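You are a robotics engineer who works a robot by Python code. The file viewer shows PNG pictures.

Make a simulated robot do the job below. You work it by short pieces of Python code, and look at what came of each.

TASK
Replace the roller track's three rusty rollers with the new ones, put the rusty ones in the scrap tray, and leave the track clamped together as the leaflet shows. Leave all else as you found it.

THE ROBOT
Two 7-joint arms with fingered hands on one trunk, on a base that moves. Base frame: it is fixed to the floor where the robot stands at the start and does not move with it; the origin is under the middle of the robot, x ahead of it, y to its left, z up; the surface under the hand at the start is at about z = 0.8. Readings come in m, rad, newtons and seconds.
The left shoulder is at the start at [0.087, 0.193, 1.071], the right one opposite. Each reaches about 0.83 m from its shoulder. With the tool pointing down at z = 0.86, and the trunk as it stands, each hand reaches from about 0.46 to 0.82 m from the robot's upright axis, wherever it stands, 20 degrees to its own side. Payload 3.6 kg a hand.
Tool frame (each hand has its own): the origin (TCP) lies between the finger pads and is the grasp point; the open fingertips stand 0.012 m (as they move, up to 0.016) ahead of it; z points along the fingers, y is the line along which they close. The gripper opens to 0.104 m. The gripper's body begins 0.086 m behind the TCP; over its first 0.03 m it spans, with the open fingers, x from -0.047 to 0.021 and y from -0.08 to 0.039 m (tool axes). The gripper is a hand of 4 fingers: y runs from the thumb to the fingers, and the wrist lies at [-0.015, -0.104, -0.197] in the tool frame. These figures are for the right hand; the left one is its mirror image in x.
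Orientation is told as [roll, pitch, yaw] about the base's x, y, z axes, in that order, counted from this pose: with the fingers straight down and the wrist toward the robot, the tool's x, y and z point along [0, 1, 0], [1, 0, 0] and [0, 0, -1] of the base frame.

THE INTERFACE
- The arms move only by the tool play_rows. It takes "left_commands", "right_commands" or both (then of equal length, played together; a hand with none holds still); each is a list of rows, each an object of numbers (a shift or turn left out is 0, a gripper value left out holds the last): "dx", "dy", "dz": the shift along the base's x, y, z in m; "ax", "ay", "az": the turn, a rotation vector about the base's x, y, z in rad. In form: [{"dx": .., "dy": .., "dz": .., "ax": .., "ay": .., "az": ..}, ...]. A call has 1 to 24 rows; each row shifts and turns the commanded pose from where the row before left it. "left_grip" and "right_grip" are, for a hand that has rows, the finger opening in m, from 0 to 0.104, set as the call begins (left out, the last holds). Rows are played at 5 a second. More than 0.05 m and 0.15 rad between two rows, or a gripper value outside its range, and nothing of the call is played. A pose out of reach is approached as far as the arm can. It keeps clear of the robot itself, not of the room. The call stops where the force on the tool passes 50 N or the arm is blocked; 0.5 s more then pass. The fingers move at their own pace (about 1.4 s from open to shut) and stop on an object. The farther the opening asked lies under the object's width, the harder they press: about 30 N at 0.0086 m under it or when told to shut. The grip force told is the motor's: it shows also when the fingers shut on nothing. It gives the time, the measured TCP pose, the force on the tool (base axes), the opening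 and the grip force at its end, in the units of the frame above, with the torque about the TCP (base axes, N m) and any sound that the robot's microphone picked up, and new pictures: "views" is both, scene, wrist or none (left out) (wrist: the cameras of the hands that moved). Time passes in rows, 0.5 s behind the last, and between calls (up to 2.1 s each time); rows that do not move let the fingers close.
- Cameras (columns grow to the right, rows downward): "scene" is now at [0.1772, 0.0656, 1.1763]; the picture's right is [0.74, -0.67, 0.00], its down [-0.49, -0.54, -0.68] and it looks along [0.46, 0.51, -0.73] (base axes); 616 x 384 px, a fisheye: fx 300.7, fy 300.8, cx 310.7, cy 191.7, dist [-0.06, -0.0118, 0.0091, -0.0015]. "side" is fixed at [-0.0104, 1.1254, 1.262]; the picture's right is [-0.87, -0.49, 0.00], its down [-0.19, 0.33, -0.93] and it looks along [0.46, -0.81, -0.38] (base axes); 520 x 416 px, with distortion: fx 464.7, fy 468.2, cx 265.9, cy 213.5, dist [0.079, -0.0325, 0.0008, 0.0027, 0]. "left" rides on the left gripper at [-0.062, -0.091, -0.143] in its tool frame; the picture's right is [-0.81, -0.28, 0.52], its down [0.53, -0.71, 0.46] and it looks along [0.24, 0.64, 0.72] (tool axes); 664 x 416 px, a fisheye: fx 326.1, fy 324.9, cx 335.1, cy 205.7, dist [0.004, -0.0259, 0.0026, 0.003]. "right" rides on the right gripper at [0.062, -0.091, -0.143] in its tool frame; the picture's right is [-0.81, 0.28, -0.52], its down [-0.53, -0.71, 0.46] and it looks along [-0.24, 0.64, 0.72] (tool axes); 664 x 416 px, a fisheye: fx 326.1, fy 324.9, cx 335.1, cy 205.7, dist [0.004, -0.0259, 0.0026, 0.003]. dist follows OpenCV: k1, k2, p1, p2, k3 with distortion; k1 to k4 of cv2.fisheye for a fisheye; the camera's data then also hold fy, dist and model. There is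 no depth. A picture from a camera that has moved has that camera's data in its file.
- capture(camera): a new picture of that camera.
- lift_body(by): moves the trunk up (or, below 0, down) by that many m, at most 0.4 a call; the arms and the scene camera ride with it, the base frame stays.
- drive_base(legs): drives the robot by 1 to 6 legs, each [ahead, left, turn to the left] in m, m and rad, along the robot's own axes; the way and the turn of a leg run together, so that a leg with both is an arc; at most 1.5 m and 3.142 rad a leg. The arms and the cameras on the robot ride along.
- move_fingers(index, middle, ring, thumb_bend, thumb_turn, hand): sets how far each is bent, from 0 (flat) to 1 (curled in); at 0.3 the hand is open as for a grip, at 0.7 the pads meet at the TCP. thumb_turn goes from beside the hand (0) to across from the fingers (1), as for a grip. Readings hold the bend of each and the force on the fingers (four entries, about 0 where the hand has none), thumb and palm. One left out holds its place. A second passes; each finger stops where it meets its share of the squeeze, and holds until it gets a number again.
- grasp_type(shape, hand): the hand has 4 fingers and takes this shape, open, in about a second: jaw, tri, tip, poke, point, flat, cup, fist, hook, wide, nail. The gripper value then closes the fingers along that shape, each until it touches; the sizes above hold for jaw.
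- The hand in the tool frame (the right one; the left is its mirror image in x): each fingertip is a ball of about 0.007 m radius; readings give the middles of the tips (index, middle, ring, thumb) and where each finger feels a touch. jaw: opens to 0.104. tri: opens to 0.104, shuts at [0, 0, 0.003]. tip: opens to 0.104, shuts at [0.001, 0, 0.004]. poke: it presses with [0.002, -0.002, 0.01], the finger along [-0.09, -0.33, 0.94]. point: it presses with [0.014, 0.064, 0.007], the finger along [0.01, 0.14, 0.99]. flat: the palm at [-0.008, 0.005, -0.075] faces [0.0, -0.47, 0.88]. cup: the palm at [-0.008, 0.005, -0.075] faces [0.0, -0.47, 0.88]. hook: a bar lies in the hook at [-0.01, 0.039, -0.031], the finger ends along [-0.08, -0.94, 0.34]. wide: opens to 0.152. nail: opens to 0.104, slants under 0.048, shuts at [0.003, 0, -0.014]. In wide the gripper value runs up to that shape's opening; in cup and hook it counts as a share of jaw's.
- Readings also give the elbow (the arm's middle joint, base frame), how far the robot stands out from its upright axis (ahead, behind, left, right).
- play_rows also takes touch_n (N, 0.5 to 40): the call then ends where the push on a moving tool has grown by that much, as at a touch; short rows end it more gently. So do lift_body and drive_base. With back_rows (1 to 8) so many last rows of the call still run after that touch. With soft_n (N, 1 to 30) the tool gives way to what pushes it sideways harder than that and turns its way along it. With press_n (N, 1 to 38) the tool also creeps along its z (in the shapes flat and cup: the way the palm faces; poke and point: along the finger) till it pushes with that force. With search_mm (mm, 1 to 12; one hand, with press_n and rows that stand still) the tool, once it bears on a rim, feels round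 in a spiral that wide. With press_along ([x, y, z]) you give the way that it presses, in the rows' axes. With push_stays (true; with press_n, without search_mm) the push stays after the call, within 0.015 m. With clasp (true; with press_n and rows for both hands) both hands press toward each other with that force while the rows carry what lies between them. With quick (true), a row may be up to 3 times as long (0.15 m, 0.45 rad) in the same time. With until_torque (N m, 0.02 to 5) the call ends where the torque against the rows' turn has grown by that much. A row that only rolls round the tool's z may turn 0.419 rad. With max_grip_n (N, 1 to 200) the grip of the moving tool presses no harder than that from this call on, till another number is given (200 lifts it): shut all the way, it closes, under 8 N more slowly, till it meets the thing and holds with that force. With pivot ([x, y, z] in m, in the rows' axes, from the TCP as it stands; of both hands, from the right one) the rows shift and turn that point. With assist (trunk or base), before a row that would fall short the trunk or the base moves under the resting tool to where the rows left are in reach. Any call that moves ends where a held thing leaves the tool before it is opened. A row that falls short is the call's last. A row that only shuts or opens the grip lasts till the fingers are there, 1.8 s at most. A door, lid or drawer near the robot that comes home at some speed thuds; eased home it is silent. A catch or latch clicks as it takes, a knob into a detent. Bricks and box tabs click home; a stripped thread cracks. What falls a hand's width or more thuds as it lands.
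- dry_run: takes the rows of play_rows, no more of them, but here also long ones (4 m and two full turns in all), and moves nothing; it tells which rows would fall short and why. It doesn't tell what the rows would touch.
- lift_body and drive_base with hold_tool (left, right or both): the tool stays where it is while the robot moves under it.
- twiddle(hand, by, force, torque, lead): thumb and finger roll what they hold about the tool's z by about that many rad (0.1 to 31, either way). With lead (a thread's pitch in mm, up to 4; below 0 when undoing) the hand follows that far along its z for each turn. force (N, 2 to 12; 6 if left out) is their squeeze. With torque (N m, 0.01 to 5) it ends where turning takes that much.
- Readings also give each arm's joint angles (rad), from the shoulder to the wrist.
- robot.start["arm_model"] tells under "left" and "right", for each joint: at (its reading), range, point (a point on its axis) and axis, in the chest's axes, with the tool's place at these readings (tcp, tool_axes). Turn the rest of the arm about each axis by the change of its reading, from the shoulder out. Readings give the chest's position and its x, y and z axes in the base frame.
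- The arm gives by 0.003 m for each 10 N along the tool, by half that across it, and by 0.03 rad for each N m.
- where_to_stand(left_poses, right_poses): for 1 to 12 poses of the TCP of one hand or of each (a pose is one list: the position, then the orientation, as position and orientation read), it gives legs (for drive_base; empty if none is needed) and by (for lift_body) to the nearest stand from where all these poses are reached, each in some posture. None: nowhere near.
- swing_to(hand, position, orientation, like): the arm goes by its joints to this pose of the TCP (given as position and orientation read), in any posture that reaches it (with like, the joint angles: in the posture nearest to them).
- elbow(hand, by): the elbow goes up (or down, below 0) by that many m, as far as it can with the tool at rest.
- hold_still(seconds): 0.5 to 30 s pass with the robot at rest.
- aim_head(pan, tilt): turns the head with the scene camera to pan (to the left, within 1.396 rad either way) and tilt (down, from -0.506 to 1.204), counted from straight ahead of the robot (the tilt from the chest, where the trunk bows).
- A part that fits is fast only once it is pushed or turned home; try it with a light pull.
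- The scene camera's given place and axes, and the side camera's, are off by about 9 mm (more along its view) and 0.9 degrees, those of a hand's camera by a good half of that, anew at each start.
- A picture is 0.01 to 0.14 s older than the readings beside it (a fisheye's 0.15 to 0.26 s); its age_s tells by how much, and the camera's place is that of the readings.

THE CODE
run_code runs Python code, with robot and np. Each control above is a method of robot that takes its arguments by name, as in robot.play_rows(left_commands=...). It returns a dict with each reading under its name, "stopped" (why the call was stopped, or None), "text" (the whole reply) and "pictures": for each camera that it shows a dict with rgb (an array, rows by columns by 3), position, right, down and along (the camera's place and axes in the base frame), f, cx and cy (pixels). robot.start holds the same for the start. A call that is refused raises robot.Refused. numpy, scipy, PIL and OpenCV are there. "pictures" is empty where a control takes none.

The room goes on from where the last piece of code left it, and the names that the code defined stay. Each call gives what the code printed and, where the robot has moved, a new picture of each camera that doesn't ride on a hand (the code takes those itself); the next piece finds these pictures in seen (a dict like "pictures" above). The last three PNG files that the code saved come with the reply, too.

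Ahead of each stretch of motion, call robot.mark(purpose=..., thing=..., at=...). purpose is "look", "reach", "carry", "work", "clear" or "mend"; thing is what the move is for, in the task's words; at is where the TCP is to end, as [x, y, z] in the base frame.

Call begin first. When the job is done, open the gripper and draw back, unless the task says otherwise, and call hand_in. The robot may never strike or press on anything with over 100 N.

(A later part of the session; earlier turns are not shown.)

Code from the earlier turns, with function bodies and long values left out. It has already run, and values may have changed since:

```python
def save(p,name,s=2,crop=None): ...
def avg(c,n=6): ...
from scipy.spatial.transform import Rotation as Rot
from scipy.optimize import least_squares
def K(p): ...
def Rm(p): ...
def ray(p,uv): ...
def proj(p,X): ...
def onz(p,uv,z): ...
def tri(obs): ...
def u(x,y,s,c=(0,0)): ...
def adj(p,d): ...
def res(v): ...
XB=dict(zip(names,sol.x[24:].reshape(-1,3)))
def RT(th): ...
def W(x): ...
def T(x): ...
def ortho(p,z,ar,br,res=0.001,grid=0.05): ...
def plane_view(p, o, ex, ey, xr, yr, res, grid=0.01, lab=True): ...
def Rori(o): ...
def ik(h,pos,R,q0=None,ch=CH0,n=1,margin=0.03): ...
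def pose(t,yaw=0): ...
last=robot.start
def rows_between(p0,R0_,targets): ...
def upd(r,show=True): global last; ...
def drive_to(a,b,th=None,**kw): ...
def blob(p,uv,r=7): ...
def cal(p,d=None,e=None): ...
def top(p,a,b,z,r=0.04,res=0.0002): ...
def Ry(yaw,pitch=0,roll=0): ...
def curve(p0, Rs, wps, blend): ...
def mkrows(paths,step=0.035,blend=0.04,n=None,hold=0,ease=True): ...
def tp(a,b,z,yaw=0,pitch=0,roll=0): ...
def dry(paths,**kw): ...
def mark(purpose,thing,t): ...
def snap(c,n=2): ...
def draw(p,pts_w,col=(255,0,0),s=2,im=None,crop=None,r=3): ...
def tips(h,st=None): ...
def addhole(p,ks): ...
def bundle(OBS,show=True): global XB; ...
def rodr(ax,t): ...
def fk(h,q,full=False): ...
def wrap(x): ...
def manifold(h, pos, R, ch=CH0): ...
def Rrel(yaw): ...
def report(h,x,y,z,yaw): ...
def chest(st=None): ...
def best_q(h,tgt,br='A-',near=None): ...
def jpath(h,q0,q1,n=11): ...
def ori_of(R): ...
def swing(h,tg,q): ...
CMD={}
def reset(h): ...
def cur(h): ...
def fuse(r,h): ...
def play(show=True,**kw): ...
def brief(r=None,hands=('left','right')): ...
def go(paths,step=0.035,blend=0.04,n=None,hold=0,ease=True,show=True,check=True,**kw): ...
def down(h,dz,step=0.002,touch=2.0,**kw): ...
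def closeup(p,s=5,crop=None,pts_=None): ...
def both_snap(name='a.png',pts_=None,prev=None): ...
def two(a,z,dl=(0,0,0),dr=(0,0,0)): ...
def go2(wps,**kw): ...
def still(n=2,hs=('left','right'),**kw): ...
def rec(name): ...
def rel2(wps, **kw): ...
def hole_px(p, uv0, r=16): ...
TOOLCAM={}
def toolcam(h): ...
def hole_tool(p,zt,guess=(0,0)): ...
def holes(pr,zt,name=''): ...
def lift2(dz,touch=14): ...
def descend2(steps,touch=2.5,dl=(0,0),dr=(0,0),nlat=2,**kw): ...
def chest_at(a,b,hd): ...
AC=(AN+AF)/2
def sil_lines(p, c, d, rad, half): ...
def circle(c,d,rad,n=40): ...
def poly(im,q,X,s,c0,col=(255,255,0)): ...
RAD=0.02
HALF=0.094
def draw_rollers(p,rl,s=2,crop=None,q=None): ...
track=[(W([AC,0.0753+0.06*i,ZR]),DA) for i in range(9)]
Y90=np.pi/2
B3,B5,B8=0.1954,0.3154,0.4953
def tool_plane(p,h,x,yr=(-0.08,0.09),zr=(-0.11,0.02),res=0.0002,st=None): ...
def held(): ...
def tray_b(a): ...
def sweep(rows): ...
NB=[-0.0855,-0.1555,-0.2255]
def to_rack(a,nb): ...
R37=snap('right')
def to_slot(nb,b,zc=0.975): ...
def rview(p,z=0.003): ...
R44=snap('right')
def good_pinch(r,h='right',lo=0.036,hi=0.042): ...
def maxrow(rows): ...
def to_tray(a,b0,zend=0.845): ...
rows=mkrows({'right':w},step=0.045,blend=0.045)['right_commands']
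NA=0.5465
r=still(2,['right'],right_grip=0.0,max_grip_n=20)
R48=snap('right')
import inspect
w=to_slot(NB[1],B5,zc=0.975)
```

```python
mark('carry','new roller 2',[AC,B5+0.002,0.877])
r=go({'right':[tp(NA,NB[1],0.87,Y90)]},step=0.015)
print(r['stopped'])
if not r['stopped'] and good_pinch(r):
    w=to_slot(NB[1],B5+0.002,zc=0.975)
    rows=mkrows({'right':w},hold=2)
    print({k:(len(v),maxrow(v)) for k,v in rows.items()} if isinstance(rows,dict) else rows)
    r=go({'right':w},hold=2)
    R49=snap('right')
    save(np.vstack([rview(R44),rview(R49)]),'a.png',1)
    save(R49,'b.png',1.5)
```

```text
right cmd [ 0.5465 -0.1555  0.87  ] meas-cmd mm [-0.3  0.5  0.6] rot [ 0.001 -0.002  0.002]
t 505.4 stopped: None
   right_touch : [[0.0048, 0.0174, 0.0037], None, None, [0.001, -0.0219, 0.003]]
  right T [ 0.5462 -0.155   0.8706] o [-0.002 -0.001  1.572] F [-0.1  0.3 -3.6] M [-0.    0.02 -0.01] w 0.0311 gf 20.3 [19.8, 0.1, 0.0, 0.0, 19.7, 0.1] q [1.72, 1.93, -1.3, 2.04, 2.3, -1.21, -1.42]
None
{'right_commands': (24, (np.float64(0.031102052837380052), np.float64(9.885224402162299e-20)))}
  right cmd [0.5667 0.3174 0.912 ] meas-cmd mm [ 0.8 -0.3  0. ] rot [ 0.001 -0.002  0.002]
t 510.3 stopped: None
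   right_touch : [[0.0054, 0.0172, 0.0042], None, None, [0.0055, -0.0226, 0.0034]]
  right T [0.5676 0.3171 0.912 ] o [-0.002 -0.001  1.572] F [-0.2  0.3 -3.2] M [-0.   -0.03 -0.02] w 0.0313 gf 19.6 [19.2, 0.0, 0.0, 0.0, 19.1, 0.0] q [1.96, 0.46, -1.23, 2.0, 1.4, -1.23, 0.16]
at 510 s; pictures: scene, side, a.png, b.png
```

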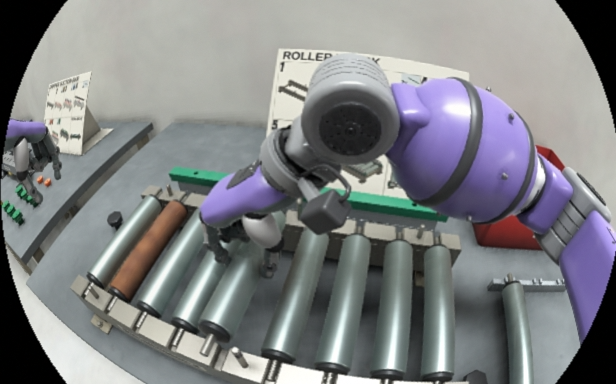

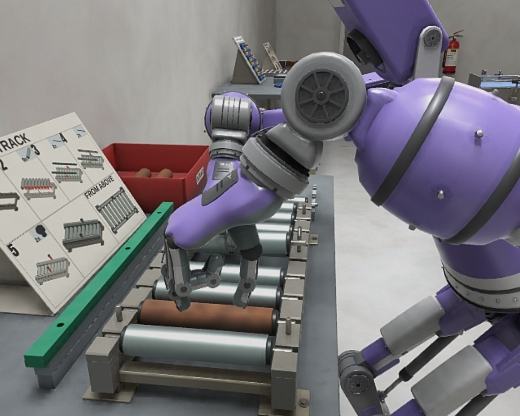

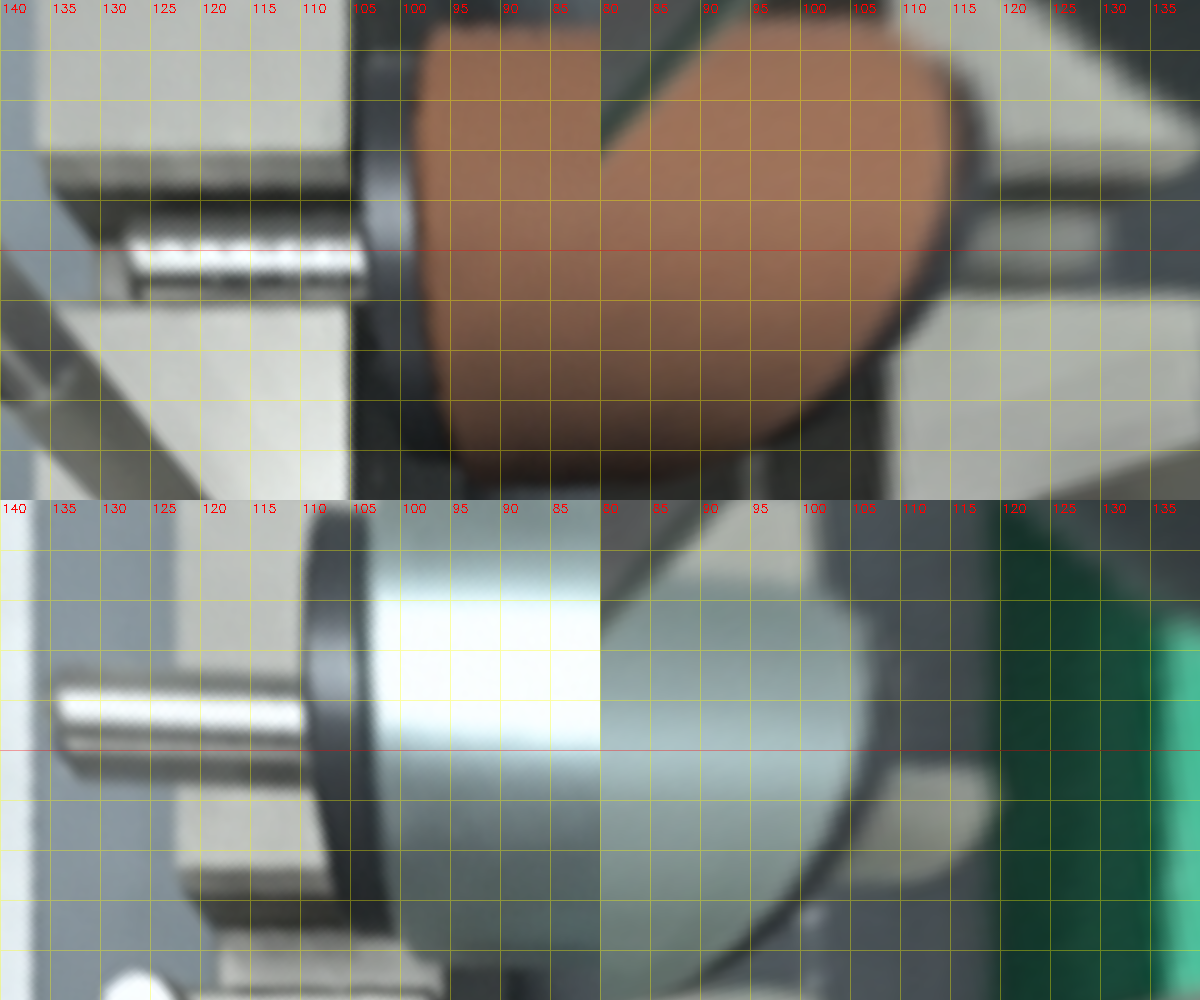

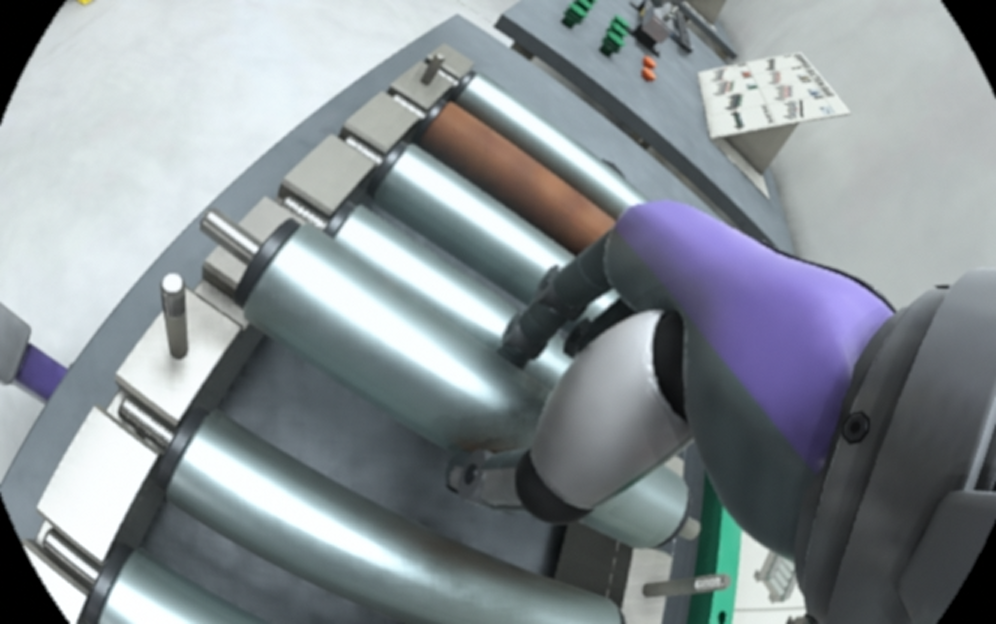

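```python
print(HALF,RAD); print(held()); print(track[:2]); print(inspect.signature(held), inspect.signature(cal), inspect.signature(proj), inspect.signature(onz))
print(TOOLCAM.keys() if isinstance(TOOLCAM,dict) else TOOLCAM)
print(TOOLCAM)
print(XB)
S49=snap('scene')
im=draw_rollers(S49,[held()]+list(track),4,(130,200,350,384))
save(im,'a.png',1)
im=draw_rollers(R49,[held()]+list(track),2)
save(im,'b.png',1)
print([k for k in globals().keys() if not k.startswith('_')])
```

```text
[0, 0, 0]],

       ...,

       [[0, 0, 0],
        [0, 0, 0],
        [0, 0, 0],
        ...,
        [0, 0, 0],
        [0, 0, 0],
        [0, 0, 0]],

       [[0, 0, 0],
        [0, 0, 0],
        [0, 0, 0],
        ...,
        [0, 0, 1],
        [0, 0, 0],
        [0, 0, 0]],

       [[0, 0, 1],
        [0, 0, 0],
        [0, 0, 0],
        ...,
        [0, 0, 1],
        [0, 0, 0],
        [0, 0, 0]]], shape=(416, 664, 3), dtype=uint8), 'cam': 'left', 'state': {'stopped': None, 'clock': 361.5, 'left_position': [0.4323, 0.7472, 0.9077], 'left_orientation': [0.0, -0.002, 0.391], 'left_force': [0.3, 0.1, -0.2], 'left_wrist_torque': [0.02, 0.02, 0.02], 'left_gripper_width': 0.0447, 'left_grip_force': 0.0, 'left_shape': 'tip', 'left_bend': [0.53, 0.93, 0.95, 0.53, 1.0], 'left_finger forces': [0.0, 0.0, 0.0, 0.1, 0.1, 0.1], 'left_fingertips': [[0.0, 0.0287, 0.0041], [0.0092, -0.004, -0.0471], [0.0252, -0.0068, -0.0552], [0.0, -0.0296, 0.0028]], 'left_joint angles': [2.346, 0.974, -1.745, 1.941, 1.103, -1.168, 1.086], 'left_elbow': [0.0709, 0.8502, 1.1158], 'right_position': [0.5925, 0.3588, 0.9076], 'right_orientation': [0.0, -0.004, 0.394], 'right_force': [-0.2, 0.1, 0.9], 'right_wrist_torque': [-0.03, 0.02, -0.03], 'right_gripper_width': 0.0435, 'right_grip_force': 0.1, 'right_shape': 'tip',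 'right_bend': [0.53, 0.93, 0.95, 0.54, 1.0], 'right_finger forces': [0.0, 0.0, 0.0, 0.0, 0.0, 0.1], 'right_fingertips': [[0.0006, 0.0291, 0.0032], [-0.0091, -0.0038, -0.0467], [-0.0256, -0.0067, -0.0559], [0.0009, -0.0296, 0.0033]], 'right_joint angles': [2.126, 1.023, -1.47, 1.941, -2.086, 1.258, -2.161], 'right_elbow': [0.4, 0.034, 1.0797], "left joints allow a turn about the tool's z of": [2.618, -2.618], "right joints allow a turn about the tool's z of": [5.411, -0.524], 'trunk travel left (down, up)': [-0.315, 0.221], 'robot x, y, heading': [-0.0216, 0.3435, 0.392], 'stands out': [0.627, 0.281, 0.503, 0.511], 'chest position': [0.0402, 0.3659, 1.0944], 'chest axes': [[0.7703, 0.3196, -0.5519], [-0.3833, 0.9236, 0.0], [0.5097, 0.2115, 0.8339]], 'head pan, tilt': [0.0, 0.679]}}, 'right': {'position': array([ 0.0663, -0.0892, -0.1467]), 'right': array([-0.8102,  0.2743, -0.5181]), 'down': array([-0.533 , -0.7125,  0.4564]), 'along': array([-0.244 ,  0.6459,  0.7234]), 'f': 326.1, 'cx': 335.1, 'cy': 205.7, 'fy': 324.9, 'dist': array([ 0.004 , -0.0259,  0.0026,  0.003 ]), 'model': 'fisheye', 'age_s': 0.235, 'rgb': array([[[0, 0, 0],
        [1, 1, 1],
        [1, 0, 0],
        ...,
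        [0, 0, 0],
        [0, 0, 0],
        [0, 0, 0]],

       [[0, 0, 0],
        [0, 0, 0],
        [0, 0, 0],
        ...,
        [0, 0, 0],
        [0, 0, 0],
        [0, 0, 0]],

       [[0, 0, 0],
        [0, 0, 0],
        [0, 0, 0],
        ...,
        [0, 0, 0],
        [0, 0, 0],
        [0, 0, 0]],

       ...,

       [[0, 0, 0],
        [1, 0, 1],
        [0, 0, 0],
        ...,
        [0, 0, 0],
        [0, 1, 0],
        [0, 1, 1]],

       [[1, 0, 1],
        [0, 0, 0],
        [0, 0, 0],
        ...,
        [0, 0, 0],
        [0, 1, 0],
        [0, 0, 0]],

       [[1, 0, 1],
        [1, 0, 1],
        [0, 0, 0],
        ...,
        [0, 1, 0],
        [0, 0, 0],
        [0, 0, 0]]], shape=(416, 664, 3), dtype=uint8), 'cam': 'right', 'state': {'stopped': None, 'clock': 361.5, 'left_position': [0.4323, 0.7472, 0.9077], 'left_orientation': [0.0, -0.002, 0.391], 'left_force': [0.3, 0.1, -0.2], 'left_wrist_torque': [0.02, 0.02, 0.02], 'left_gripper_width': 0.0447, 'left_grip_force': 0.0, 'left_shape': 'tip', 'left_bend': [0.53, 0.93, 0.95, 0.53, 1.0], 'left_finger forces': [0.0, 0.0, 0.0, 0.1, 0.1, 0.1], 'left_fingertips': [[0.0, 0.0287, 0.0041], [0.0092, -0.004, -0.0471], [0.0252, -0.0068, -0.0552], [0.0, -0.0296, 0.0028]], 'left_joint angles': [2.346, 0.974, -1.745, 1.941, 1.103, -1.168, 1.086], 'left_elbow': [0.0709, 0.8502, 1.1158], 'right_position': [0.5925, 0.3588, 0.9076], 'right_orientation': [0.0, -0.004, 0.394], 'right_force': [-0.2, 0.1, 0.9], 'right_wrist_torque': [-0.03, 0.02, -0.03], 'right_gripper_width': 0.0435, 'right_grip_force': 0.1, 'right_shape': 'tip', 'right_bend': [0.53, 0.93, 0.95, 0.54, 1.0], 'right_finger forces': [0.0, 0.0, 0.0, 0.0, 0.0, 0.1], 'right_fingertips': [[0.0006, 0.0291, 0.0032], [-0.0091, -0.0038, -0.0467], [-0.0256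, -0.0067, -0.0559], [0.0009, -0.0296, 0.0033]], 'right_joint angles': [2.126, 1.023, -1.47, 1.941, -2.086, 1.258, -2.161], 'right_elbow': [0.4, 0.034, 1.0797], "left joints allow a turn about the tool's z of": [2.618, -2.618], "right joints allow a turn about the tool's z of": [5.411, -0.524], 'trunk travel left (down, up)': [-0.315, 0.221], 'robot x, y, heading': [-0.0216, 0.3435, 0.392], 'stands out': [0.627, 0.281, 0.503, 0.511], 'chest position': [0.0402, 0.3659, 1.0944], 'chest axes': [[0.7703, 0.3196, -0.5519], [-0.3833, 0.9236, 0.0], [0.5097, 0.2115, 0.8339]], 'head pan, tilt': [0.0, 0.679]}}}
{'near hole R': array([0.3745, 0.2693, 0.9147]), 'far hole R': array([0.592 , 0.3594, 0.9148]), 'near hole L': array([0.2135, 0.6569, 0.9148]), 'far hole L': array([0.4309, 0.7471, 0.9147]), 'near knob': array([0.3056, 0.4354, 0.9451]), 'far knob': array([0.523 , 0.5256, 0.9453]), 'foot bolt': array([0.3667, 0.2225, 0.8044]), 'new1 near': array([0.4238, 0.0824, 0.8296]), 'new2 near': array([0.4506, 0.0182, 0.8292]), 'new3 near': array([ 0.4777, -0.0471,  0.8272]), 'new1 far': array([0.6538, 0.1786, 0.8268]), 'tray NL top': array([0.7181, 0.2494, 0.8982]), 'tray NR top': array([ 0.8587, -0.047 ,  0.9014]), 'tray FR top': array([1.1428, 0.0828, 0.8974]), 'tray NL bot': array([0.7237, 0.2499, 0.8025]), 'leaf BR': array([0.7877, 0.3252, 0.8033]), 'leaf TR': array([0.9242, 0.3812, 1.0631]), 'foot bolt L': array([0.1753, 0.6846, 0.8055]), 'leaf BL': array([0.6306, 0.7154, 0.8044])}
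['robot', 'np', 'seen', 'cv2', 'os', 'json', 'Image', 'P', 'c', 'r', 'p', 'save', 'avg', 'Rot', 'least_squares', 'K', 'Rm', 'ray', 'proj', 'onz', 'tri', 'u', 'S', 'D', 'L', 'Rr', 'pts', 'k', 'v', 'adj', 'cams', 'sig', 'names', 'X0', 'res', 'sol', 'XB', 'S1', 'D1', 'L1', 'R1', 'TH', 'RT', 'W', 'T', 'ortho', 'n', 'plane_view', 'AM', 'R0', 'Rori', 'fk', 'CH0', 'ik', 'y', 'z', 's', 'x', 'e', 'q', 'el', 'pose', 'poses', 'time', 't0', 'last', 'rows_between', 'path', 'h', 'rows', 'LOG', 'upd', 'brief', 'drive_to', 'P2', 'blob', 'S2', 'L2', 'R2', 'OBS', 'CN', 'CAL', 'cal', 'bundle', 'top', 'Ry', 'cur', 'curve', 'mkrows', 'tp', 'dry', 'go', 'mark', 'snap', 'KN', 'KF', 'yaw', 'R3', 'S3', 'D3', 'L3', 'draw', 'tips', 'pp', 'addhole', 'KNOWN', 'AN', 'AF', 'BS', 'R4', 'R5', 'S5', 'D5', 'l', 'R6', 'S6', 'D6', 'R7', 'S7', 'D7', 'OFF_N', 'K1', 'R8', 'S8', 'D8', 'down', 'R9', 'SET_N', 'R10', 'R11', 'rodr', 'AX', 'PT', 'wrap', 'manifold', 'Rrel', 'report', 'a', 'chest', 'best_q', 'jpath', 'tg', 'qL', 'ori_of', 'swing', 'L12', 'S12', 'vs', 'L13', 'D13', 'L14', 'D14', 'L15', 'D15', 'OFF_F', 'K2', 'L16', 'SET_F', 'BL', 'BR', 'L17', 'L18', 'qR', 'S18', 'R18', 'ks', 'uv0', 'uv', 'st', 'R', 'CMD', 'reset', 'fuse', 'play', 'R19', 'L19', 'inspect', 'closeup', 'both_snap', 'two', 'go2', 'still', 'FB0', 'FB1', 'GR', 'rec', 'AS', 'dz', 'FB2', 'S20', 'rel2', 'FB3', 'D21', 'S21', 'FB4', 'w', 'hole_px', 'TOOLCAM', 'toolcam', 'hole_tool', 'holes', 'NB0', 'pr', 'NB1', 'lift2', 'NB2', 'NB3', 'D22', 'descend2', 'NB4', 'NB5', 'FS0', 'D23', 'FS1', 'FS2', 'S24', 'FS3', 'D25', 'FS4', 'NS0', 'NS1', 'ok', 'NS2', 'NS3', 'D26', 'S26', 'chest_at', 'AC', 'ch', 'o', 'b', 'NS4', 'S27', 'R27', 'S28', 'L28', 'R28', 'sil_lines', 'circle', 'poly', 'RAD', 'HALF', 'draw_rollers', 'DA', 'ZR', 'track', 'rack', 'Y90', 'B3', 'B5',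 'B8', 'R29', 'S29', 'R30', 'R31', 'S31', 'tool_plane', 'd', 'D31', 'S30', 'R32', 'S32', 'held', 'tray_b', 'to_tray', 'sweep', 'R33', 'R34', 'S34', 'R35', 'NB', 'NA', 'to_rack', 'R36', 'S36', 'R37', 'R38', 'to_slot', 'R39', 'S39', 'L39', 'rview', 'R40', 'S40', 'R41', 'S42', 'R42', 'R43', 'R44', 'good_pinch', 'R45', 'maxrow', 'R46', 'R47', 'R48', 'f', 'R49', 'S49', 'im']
at 510 s; pictures: a.png, b.png
```

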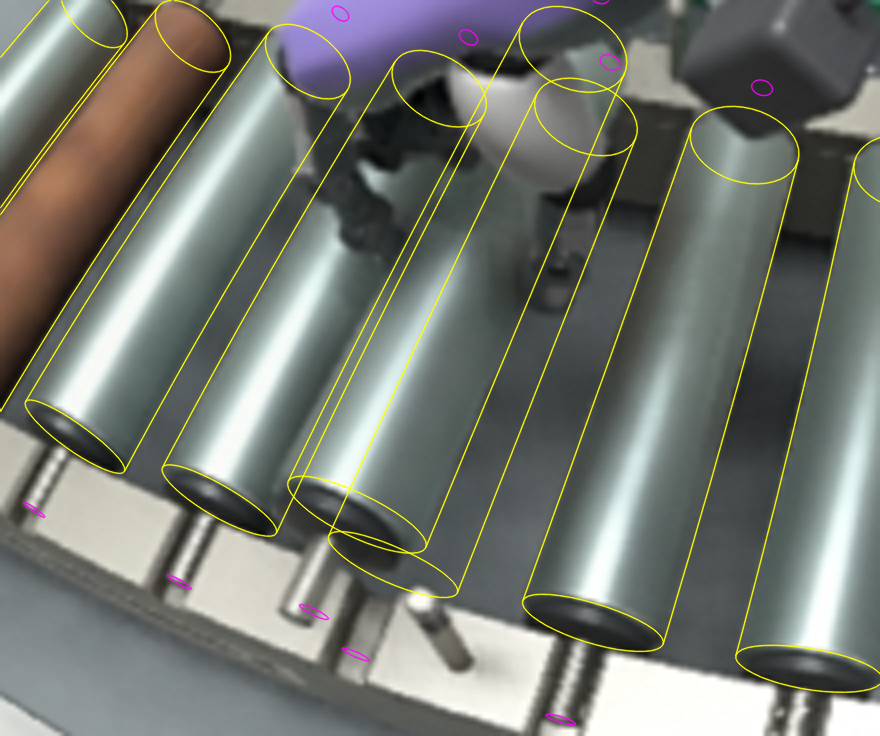

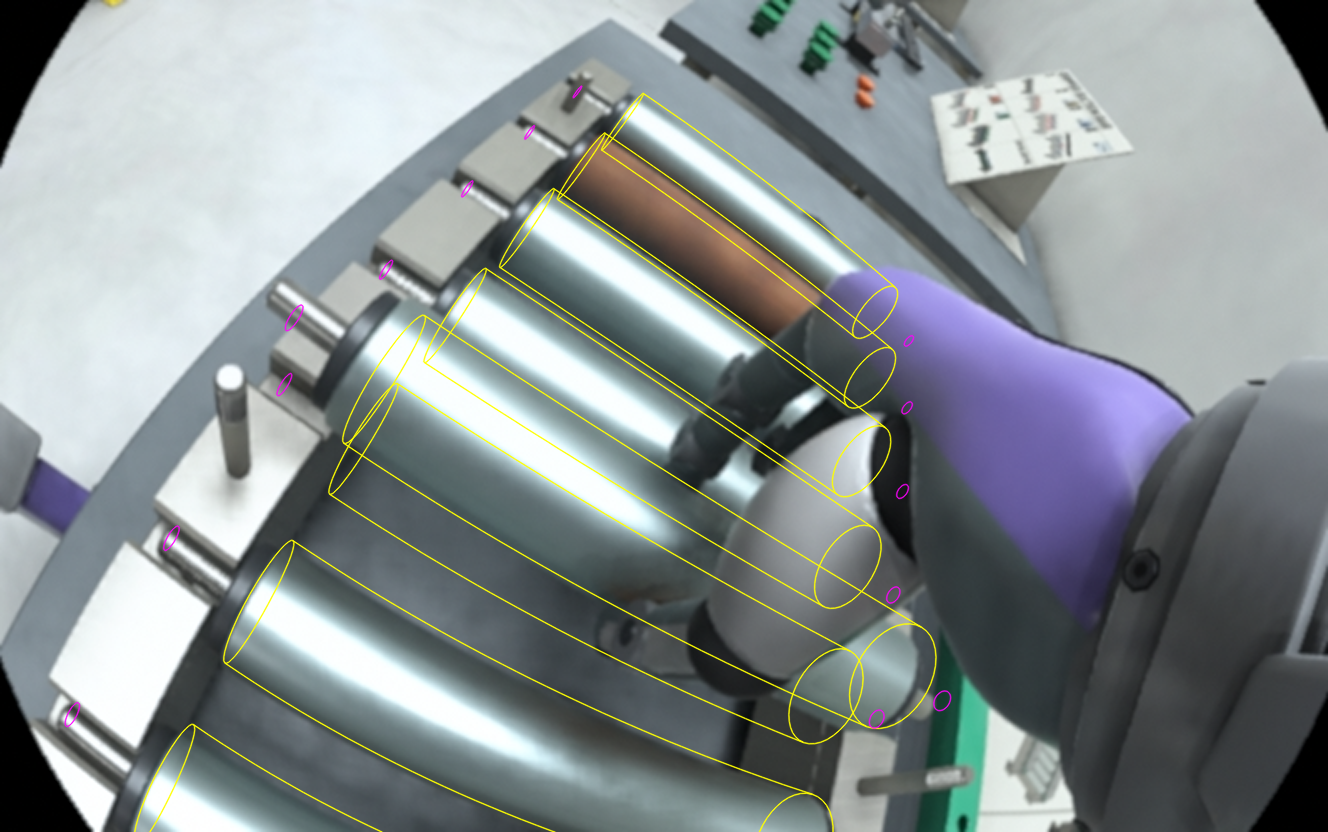

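```python
print(HALF,RAD); print(held()); print(track[4])
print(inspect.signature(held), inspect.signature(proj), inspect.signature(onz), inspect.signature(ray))
s=R44['state']; print(T(np.array(s['right_position'])), s['right_orientation'], s.get('right_touch'), s['right_fingertips'])
print(last['right_fingertips'])
def tool_pt(xv,yv,z=0.003): return np.array([xv,yv,z])
C0=TOOLCAM['right']['position']
def inhand(near,far,refn=(0.127,-0.001),reff=(-0.130,0.0007),h0=0.0):
    # returns s, y0, yaw, tilt from rview coordinates
    def view(p):
        k=(0.003-C0[2])/(p[2]-C0[2]); return (C0+(p-C0)*k)[:2]
    def f(x):
        s,y0,yw,tl=x
        out=[]
        for ref,m in ((refn,near),(reff,far)):
            p=np.array([ref[0]+s,ref[1]+y0+yw*ref[0],0.003-h0-tl*ref[0]])
            out+=list(view(p)-np.array(m))
        return np.array(out)*1000
    so=least_squares(f,[0,0,0,0]); return so.x
for h0 in (-0.002,0,0.002):
    x=inhand((0.134,0.0027),(-0.1195,-0.0075),h0=h0); print(h0,x.round(4))
    s_,y0,yw,tl=x
    p0=CMD['right'][0]; Rr_=CMD['right'][1]
    pe=p0+Rr_@np.array([0.128+s_,y0+yw*0.128,0.003-h0-tl*0.128])
    pn=p0+Rr_@np.array([0.128,0,0.003])
    print((proj(cal(S49),np.array([pe,pn]))-np.array([130,200]))*4)
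save(np.vstack([rview(R48),rview(R49)]),'a.png',1)
```

```text
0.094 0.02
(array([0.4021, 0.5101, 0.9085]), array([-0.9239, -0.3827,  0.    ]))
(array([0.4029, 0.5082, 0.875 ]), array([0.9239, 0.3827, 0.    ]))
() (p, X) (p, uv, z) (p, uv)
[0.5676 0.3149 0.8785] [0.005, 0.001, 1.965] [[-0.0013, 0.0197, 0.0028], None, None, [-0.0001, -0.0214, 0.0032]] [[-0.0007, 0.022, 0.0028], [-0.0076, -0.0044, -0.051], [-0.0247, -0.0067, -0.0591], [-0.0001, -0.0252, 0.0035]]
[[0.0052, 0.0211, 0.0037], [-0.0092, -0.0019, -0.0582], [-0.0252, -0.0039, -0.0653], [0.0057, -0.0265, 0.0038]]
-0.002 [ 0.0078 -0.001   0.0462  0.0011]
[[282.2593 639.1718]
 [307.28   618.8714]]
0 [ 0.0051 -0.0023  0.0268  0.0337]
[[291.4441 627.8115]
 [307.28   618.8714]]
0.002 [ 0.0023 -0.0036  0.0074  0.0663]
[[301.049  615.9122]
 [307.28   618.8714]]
at 510 s; pictures: a.png
```

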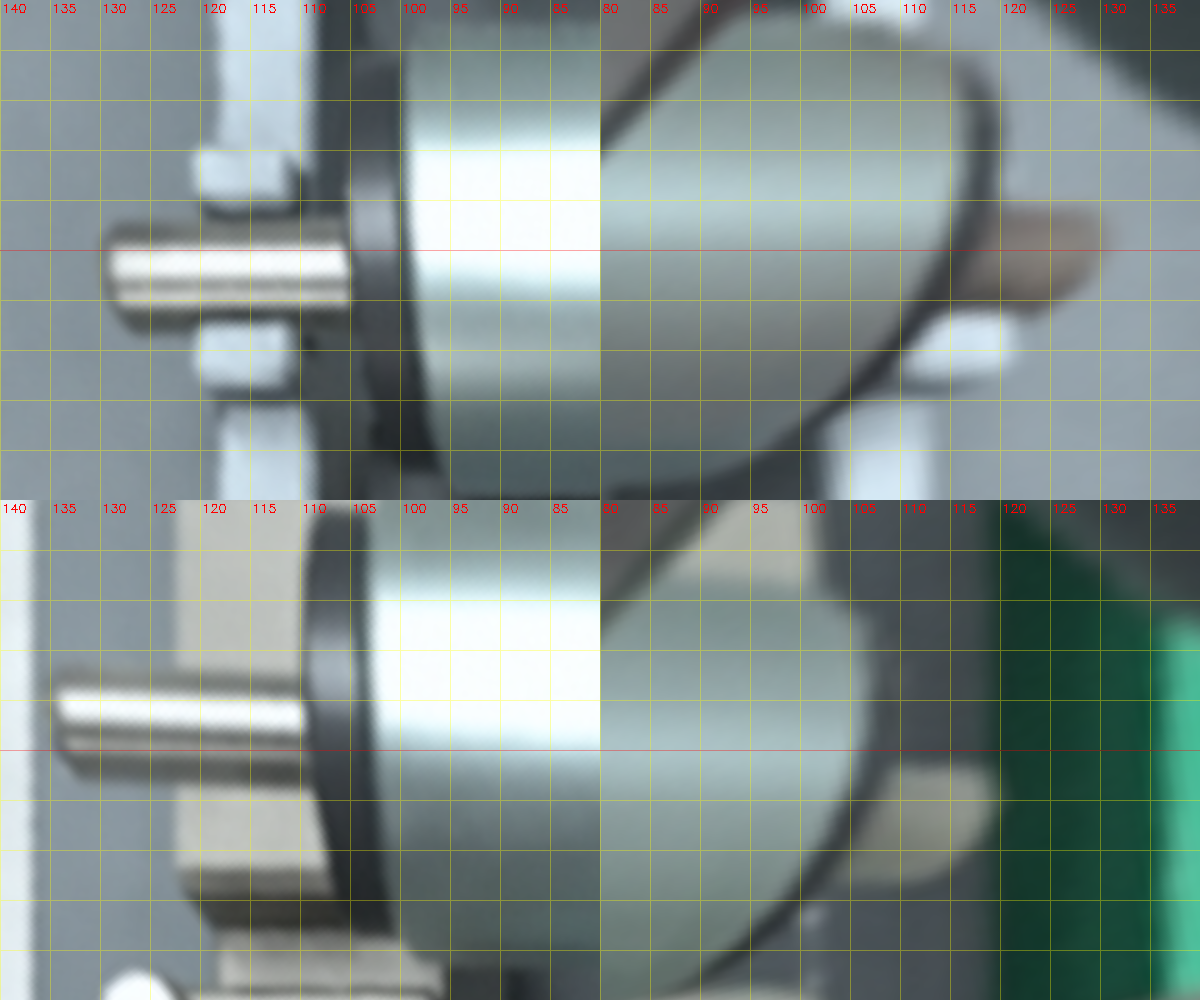

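```python
D49=snap('side')
def hyp(h0,near=(0.134,0.0027),far=(-0.1195,-0.0075)):
    s_,y0,yw,tl=inhand(near,far,h0=h0)
    p0=CMD['right'][0]; Rr_=CMD['right'][1]
    c=p0+Rr_@np.array([s_,y0,0.003-h0]); d=Rr_@np.array([1,yw,-tl]); return (c,d/np.linalg.norm(d))
ims=[draw_rollers(S49,[hyp(h0),track[5],track[3]],6,(160,290,290,384)) for h0 in (0,0.002)]
save(np.hstack(ims),'a.png',1)
ims=[draw_rollers(D49,[hyp(h0),track[7],track[8]],5,(120,240,310,350)) for h0 in (0,0.002)]
save(np.vstack(ims),'b.png',1)
save(D49,'c.png',6,(120,240,310,350))
```

```text
at 510 s; pictures: a.png, b.png, c.png
```

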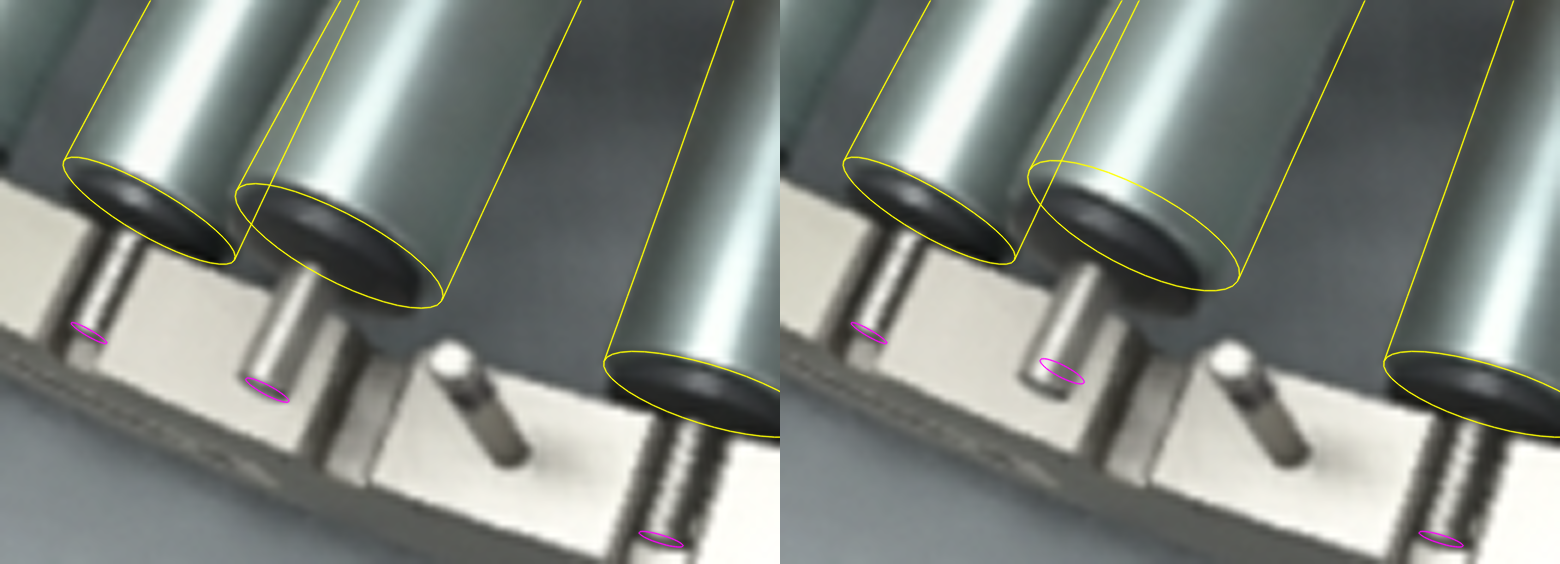

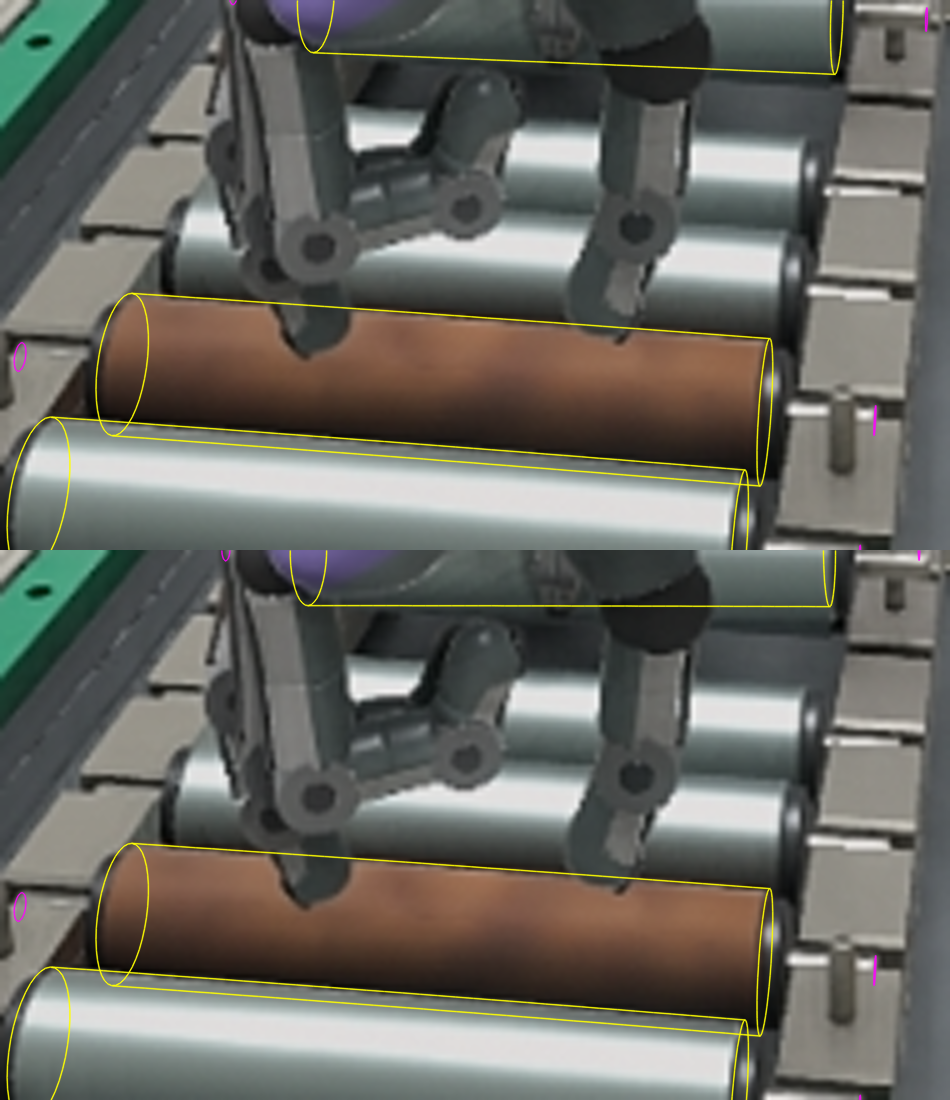

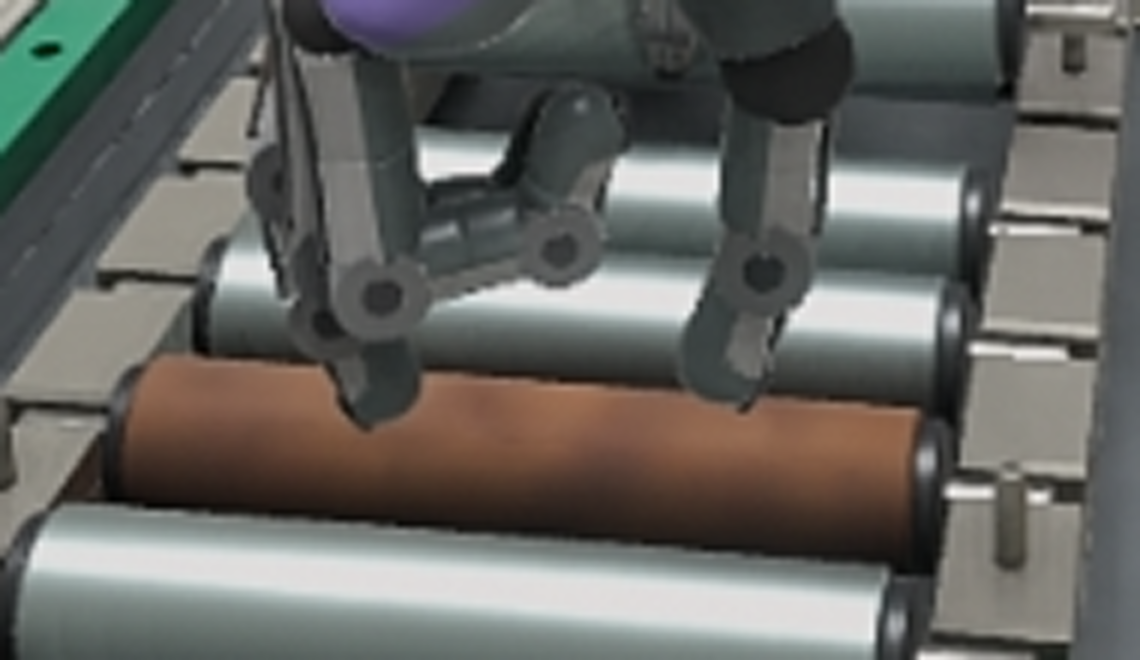

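```python
def slot_pose(b,z,x):
    s_,y0,yw,tl=x
    p,Rr_=tp(AC,b,z,Y90)
    Rn=Rr_@Rot.from_rotvec([0,tl,yw]).as_matrix().T
    return (p-Rn@np.array([s_,y0,0]),Rn)
XIN=np.array([0.0052,-0.0022,0.027,0.030])
r=go({'right':[slot_pose(B5,0.906,XIN)]},n=3,hold=2,touch_n=3)
R50=snap('right'); S50=snap('scene')
save(np.vstack([rview(R44),rview(R50)]),'a.png',1)
save(draw_rollers(S50,[(W([AC,B5,0.906-0.003]),track[4][1]),track[5],track[3]],6,(160,290,290,384)),'b.png',1)
```

```text
right cmd [0.5719 0.3177 0.9062] meas-cmd mm [0.2 0.8 0.5] rot [-0.003  0.004 -0.   ]
t 511.5 stopped: None
   right_touch : [[0.0054, 0.0173, 0.0034], None, None, [0.0063, -0.0223, 0.0035]]
  right T [0.572  0.3185 0.9067] o [-0.026  0.003  1.597] F [-0.2 -0.2 -3.4] M [0.   0.   0.01] w 0.0313 gf 20.3 [19.4, 0.0, 0.0, 0.0, 19.2, 0.0] q [1.96, 0.46, -1.24, 1.99, 1.39, -1.22, 0.11]
at 512 s; pictures: scene, side, a.png, b.png
```

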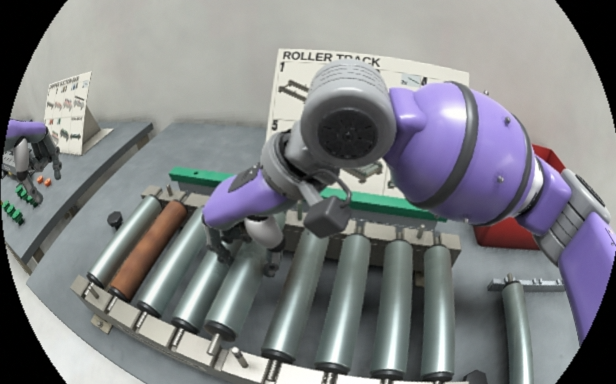

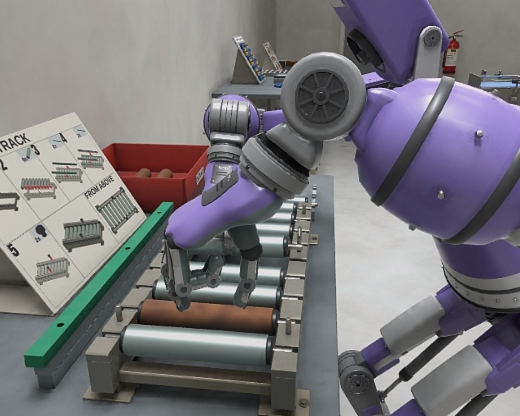

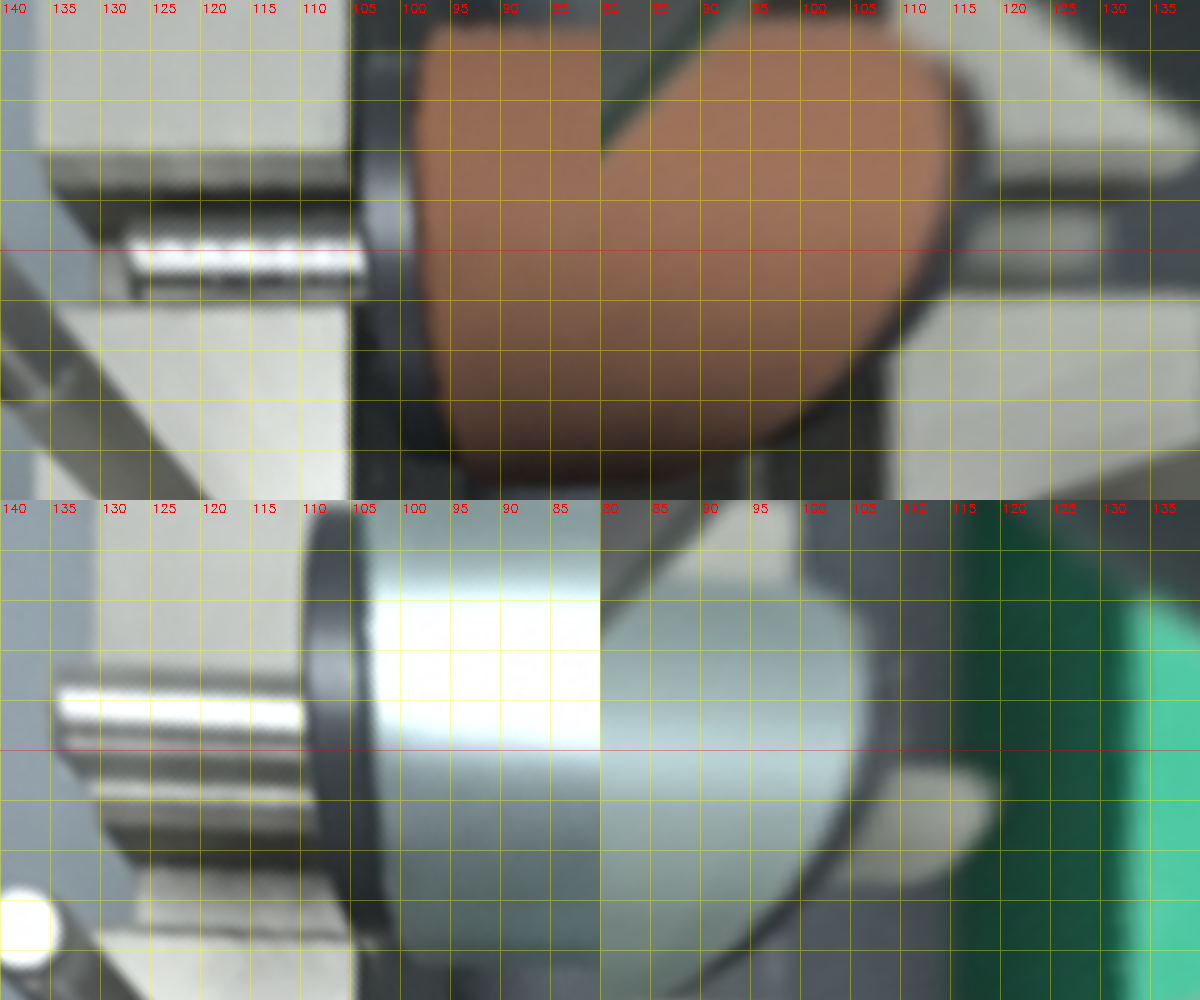

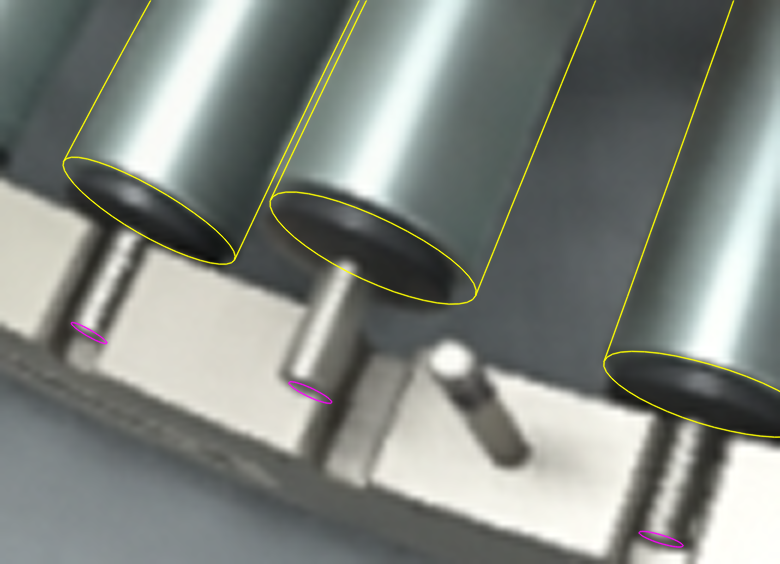

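```python
XIN[1]=-0.0018
r=go({'right':[slot_pose(B5,0.898,XIN),slot_pose(B5,0.873,XIN)]},step=0.0035,blend=0.003,ease=False,touch_n=3)
R51=snap('right'); S51=snap('scene')
save(np.vstack([rview(R44),rview(R51)]),'a.png',1)
save(draw_rollers(S51,[track[4],track[5],track[3]],6,(160,290,290,384)),'b.png',1)
```

```text
right cmd [0.5719 0.3173 0.8788] meas-cmd mm [ 0.4 -0.3 -0. ] rot [-0.003  0.004 -0.   ]
t 514.0 stopped: stopped in row 10 (right hand): the force on the tool changed by as much as was asked; the commanded pose now lies on the row's line, as far along as the tool got
   right_touch : [[0.0052, 0.0168, 0.0033], None, None, [0.0065, -0.0217, 0.0034]]
  right T [0.5723 0.317  0.8788] o [-0.026  0.003  1.597] F [ 0.7 -0.8 -3.4] M [-0.01 -0.02  0.02] w 0.0313 gf 19.9 [18.9, 0.0, 0.0, 0.0, 19.5, 0.0] q [1.9, 0.47, -1.27, 2.0, 1.34, -1.19, 0.1]
at 514 s; pictures: scene, side, a.png, b.png
```

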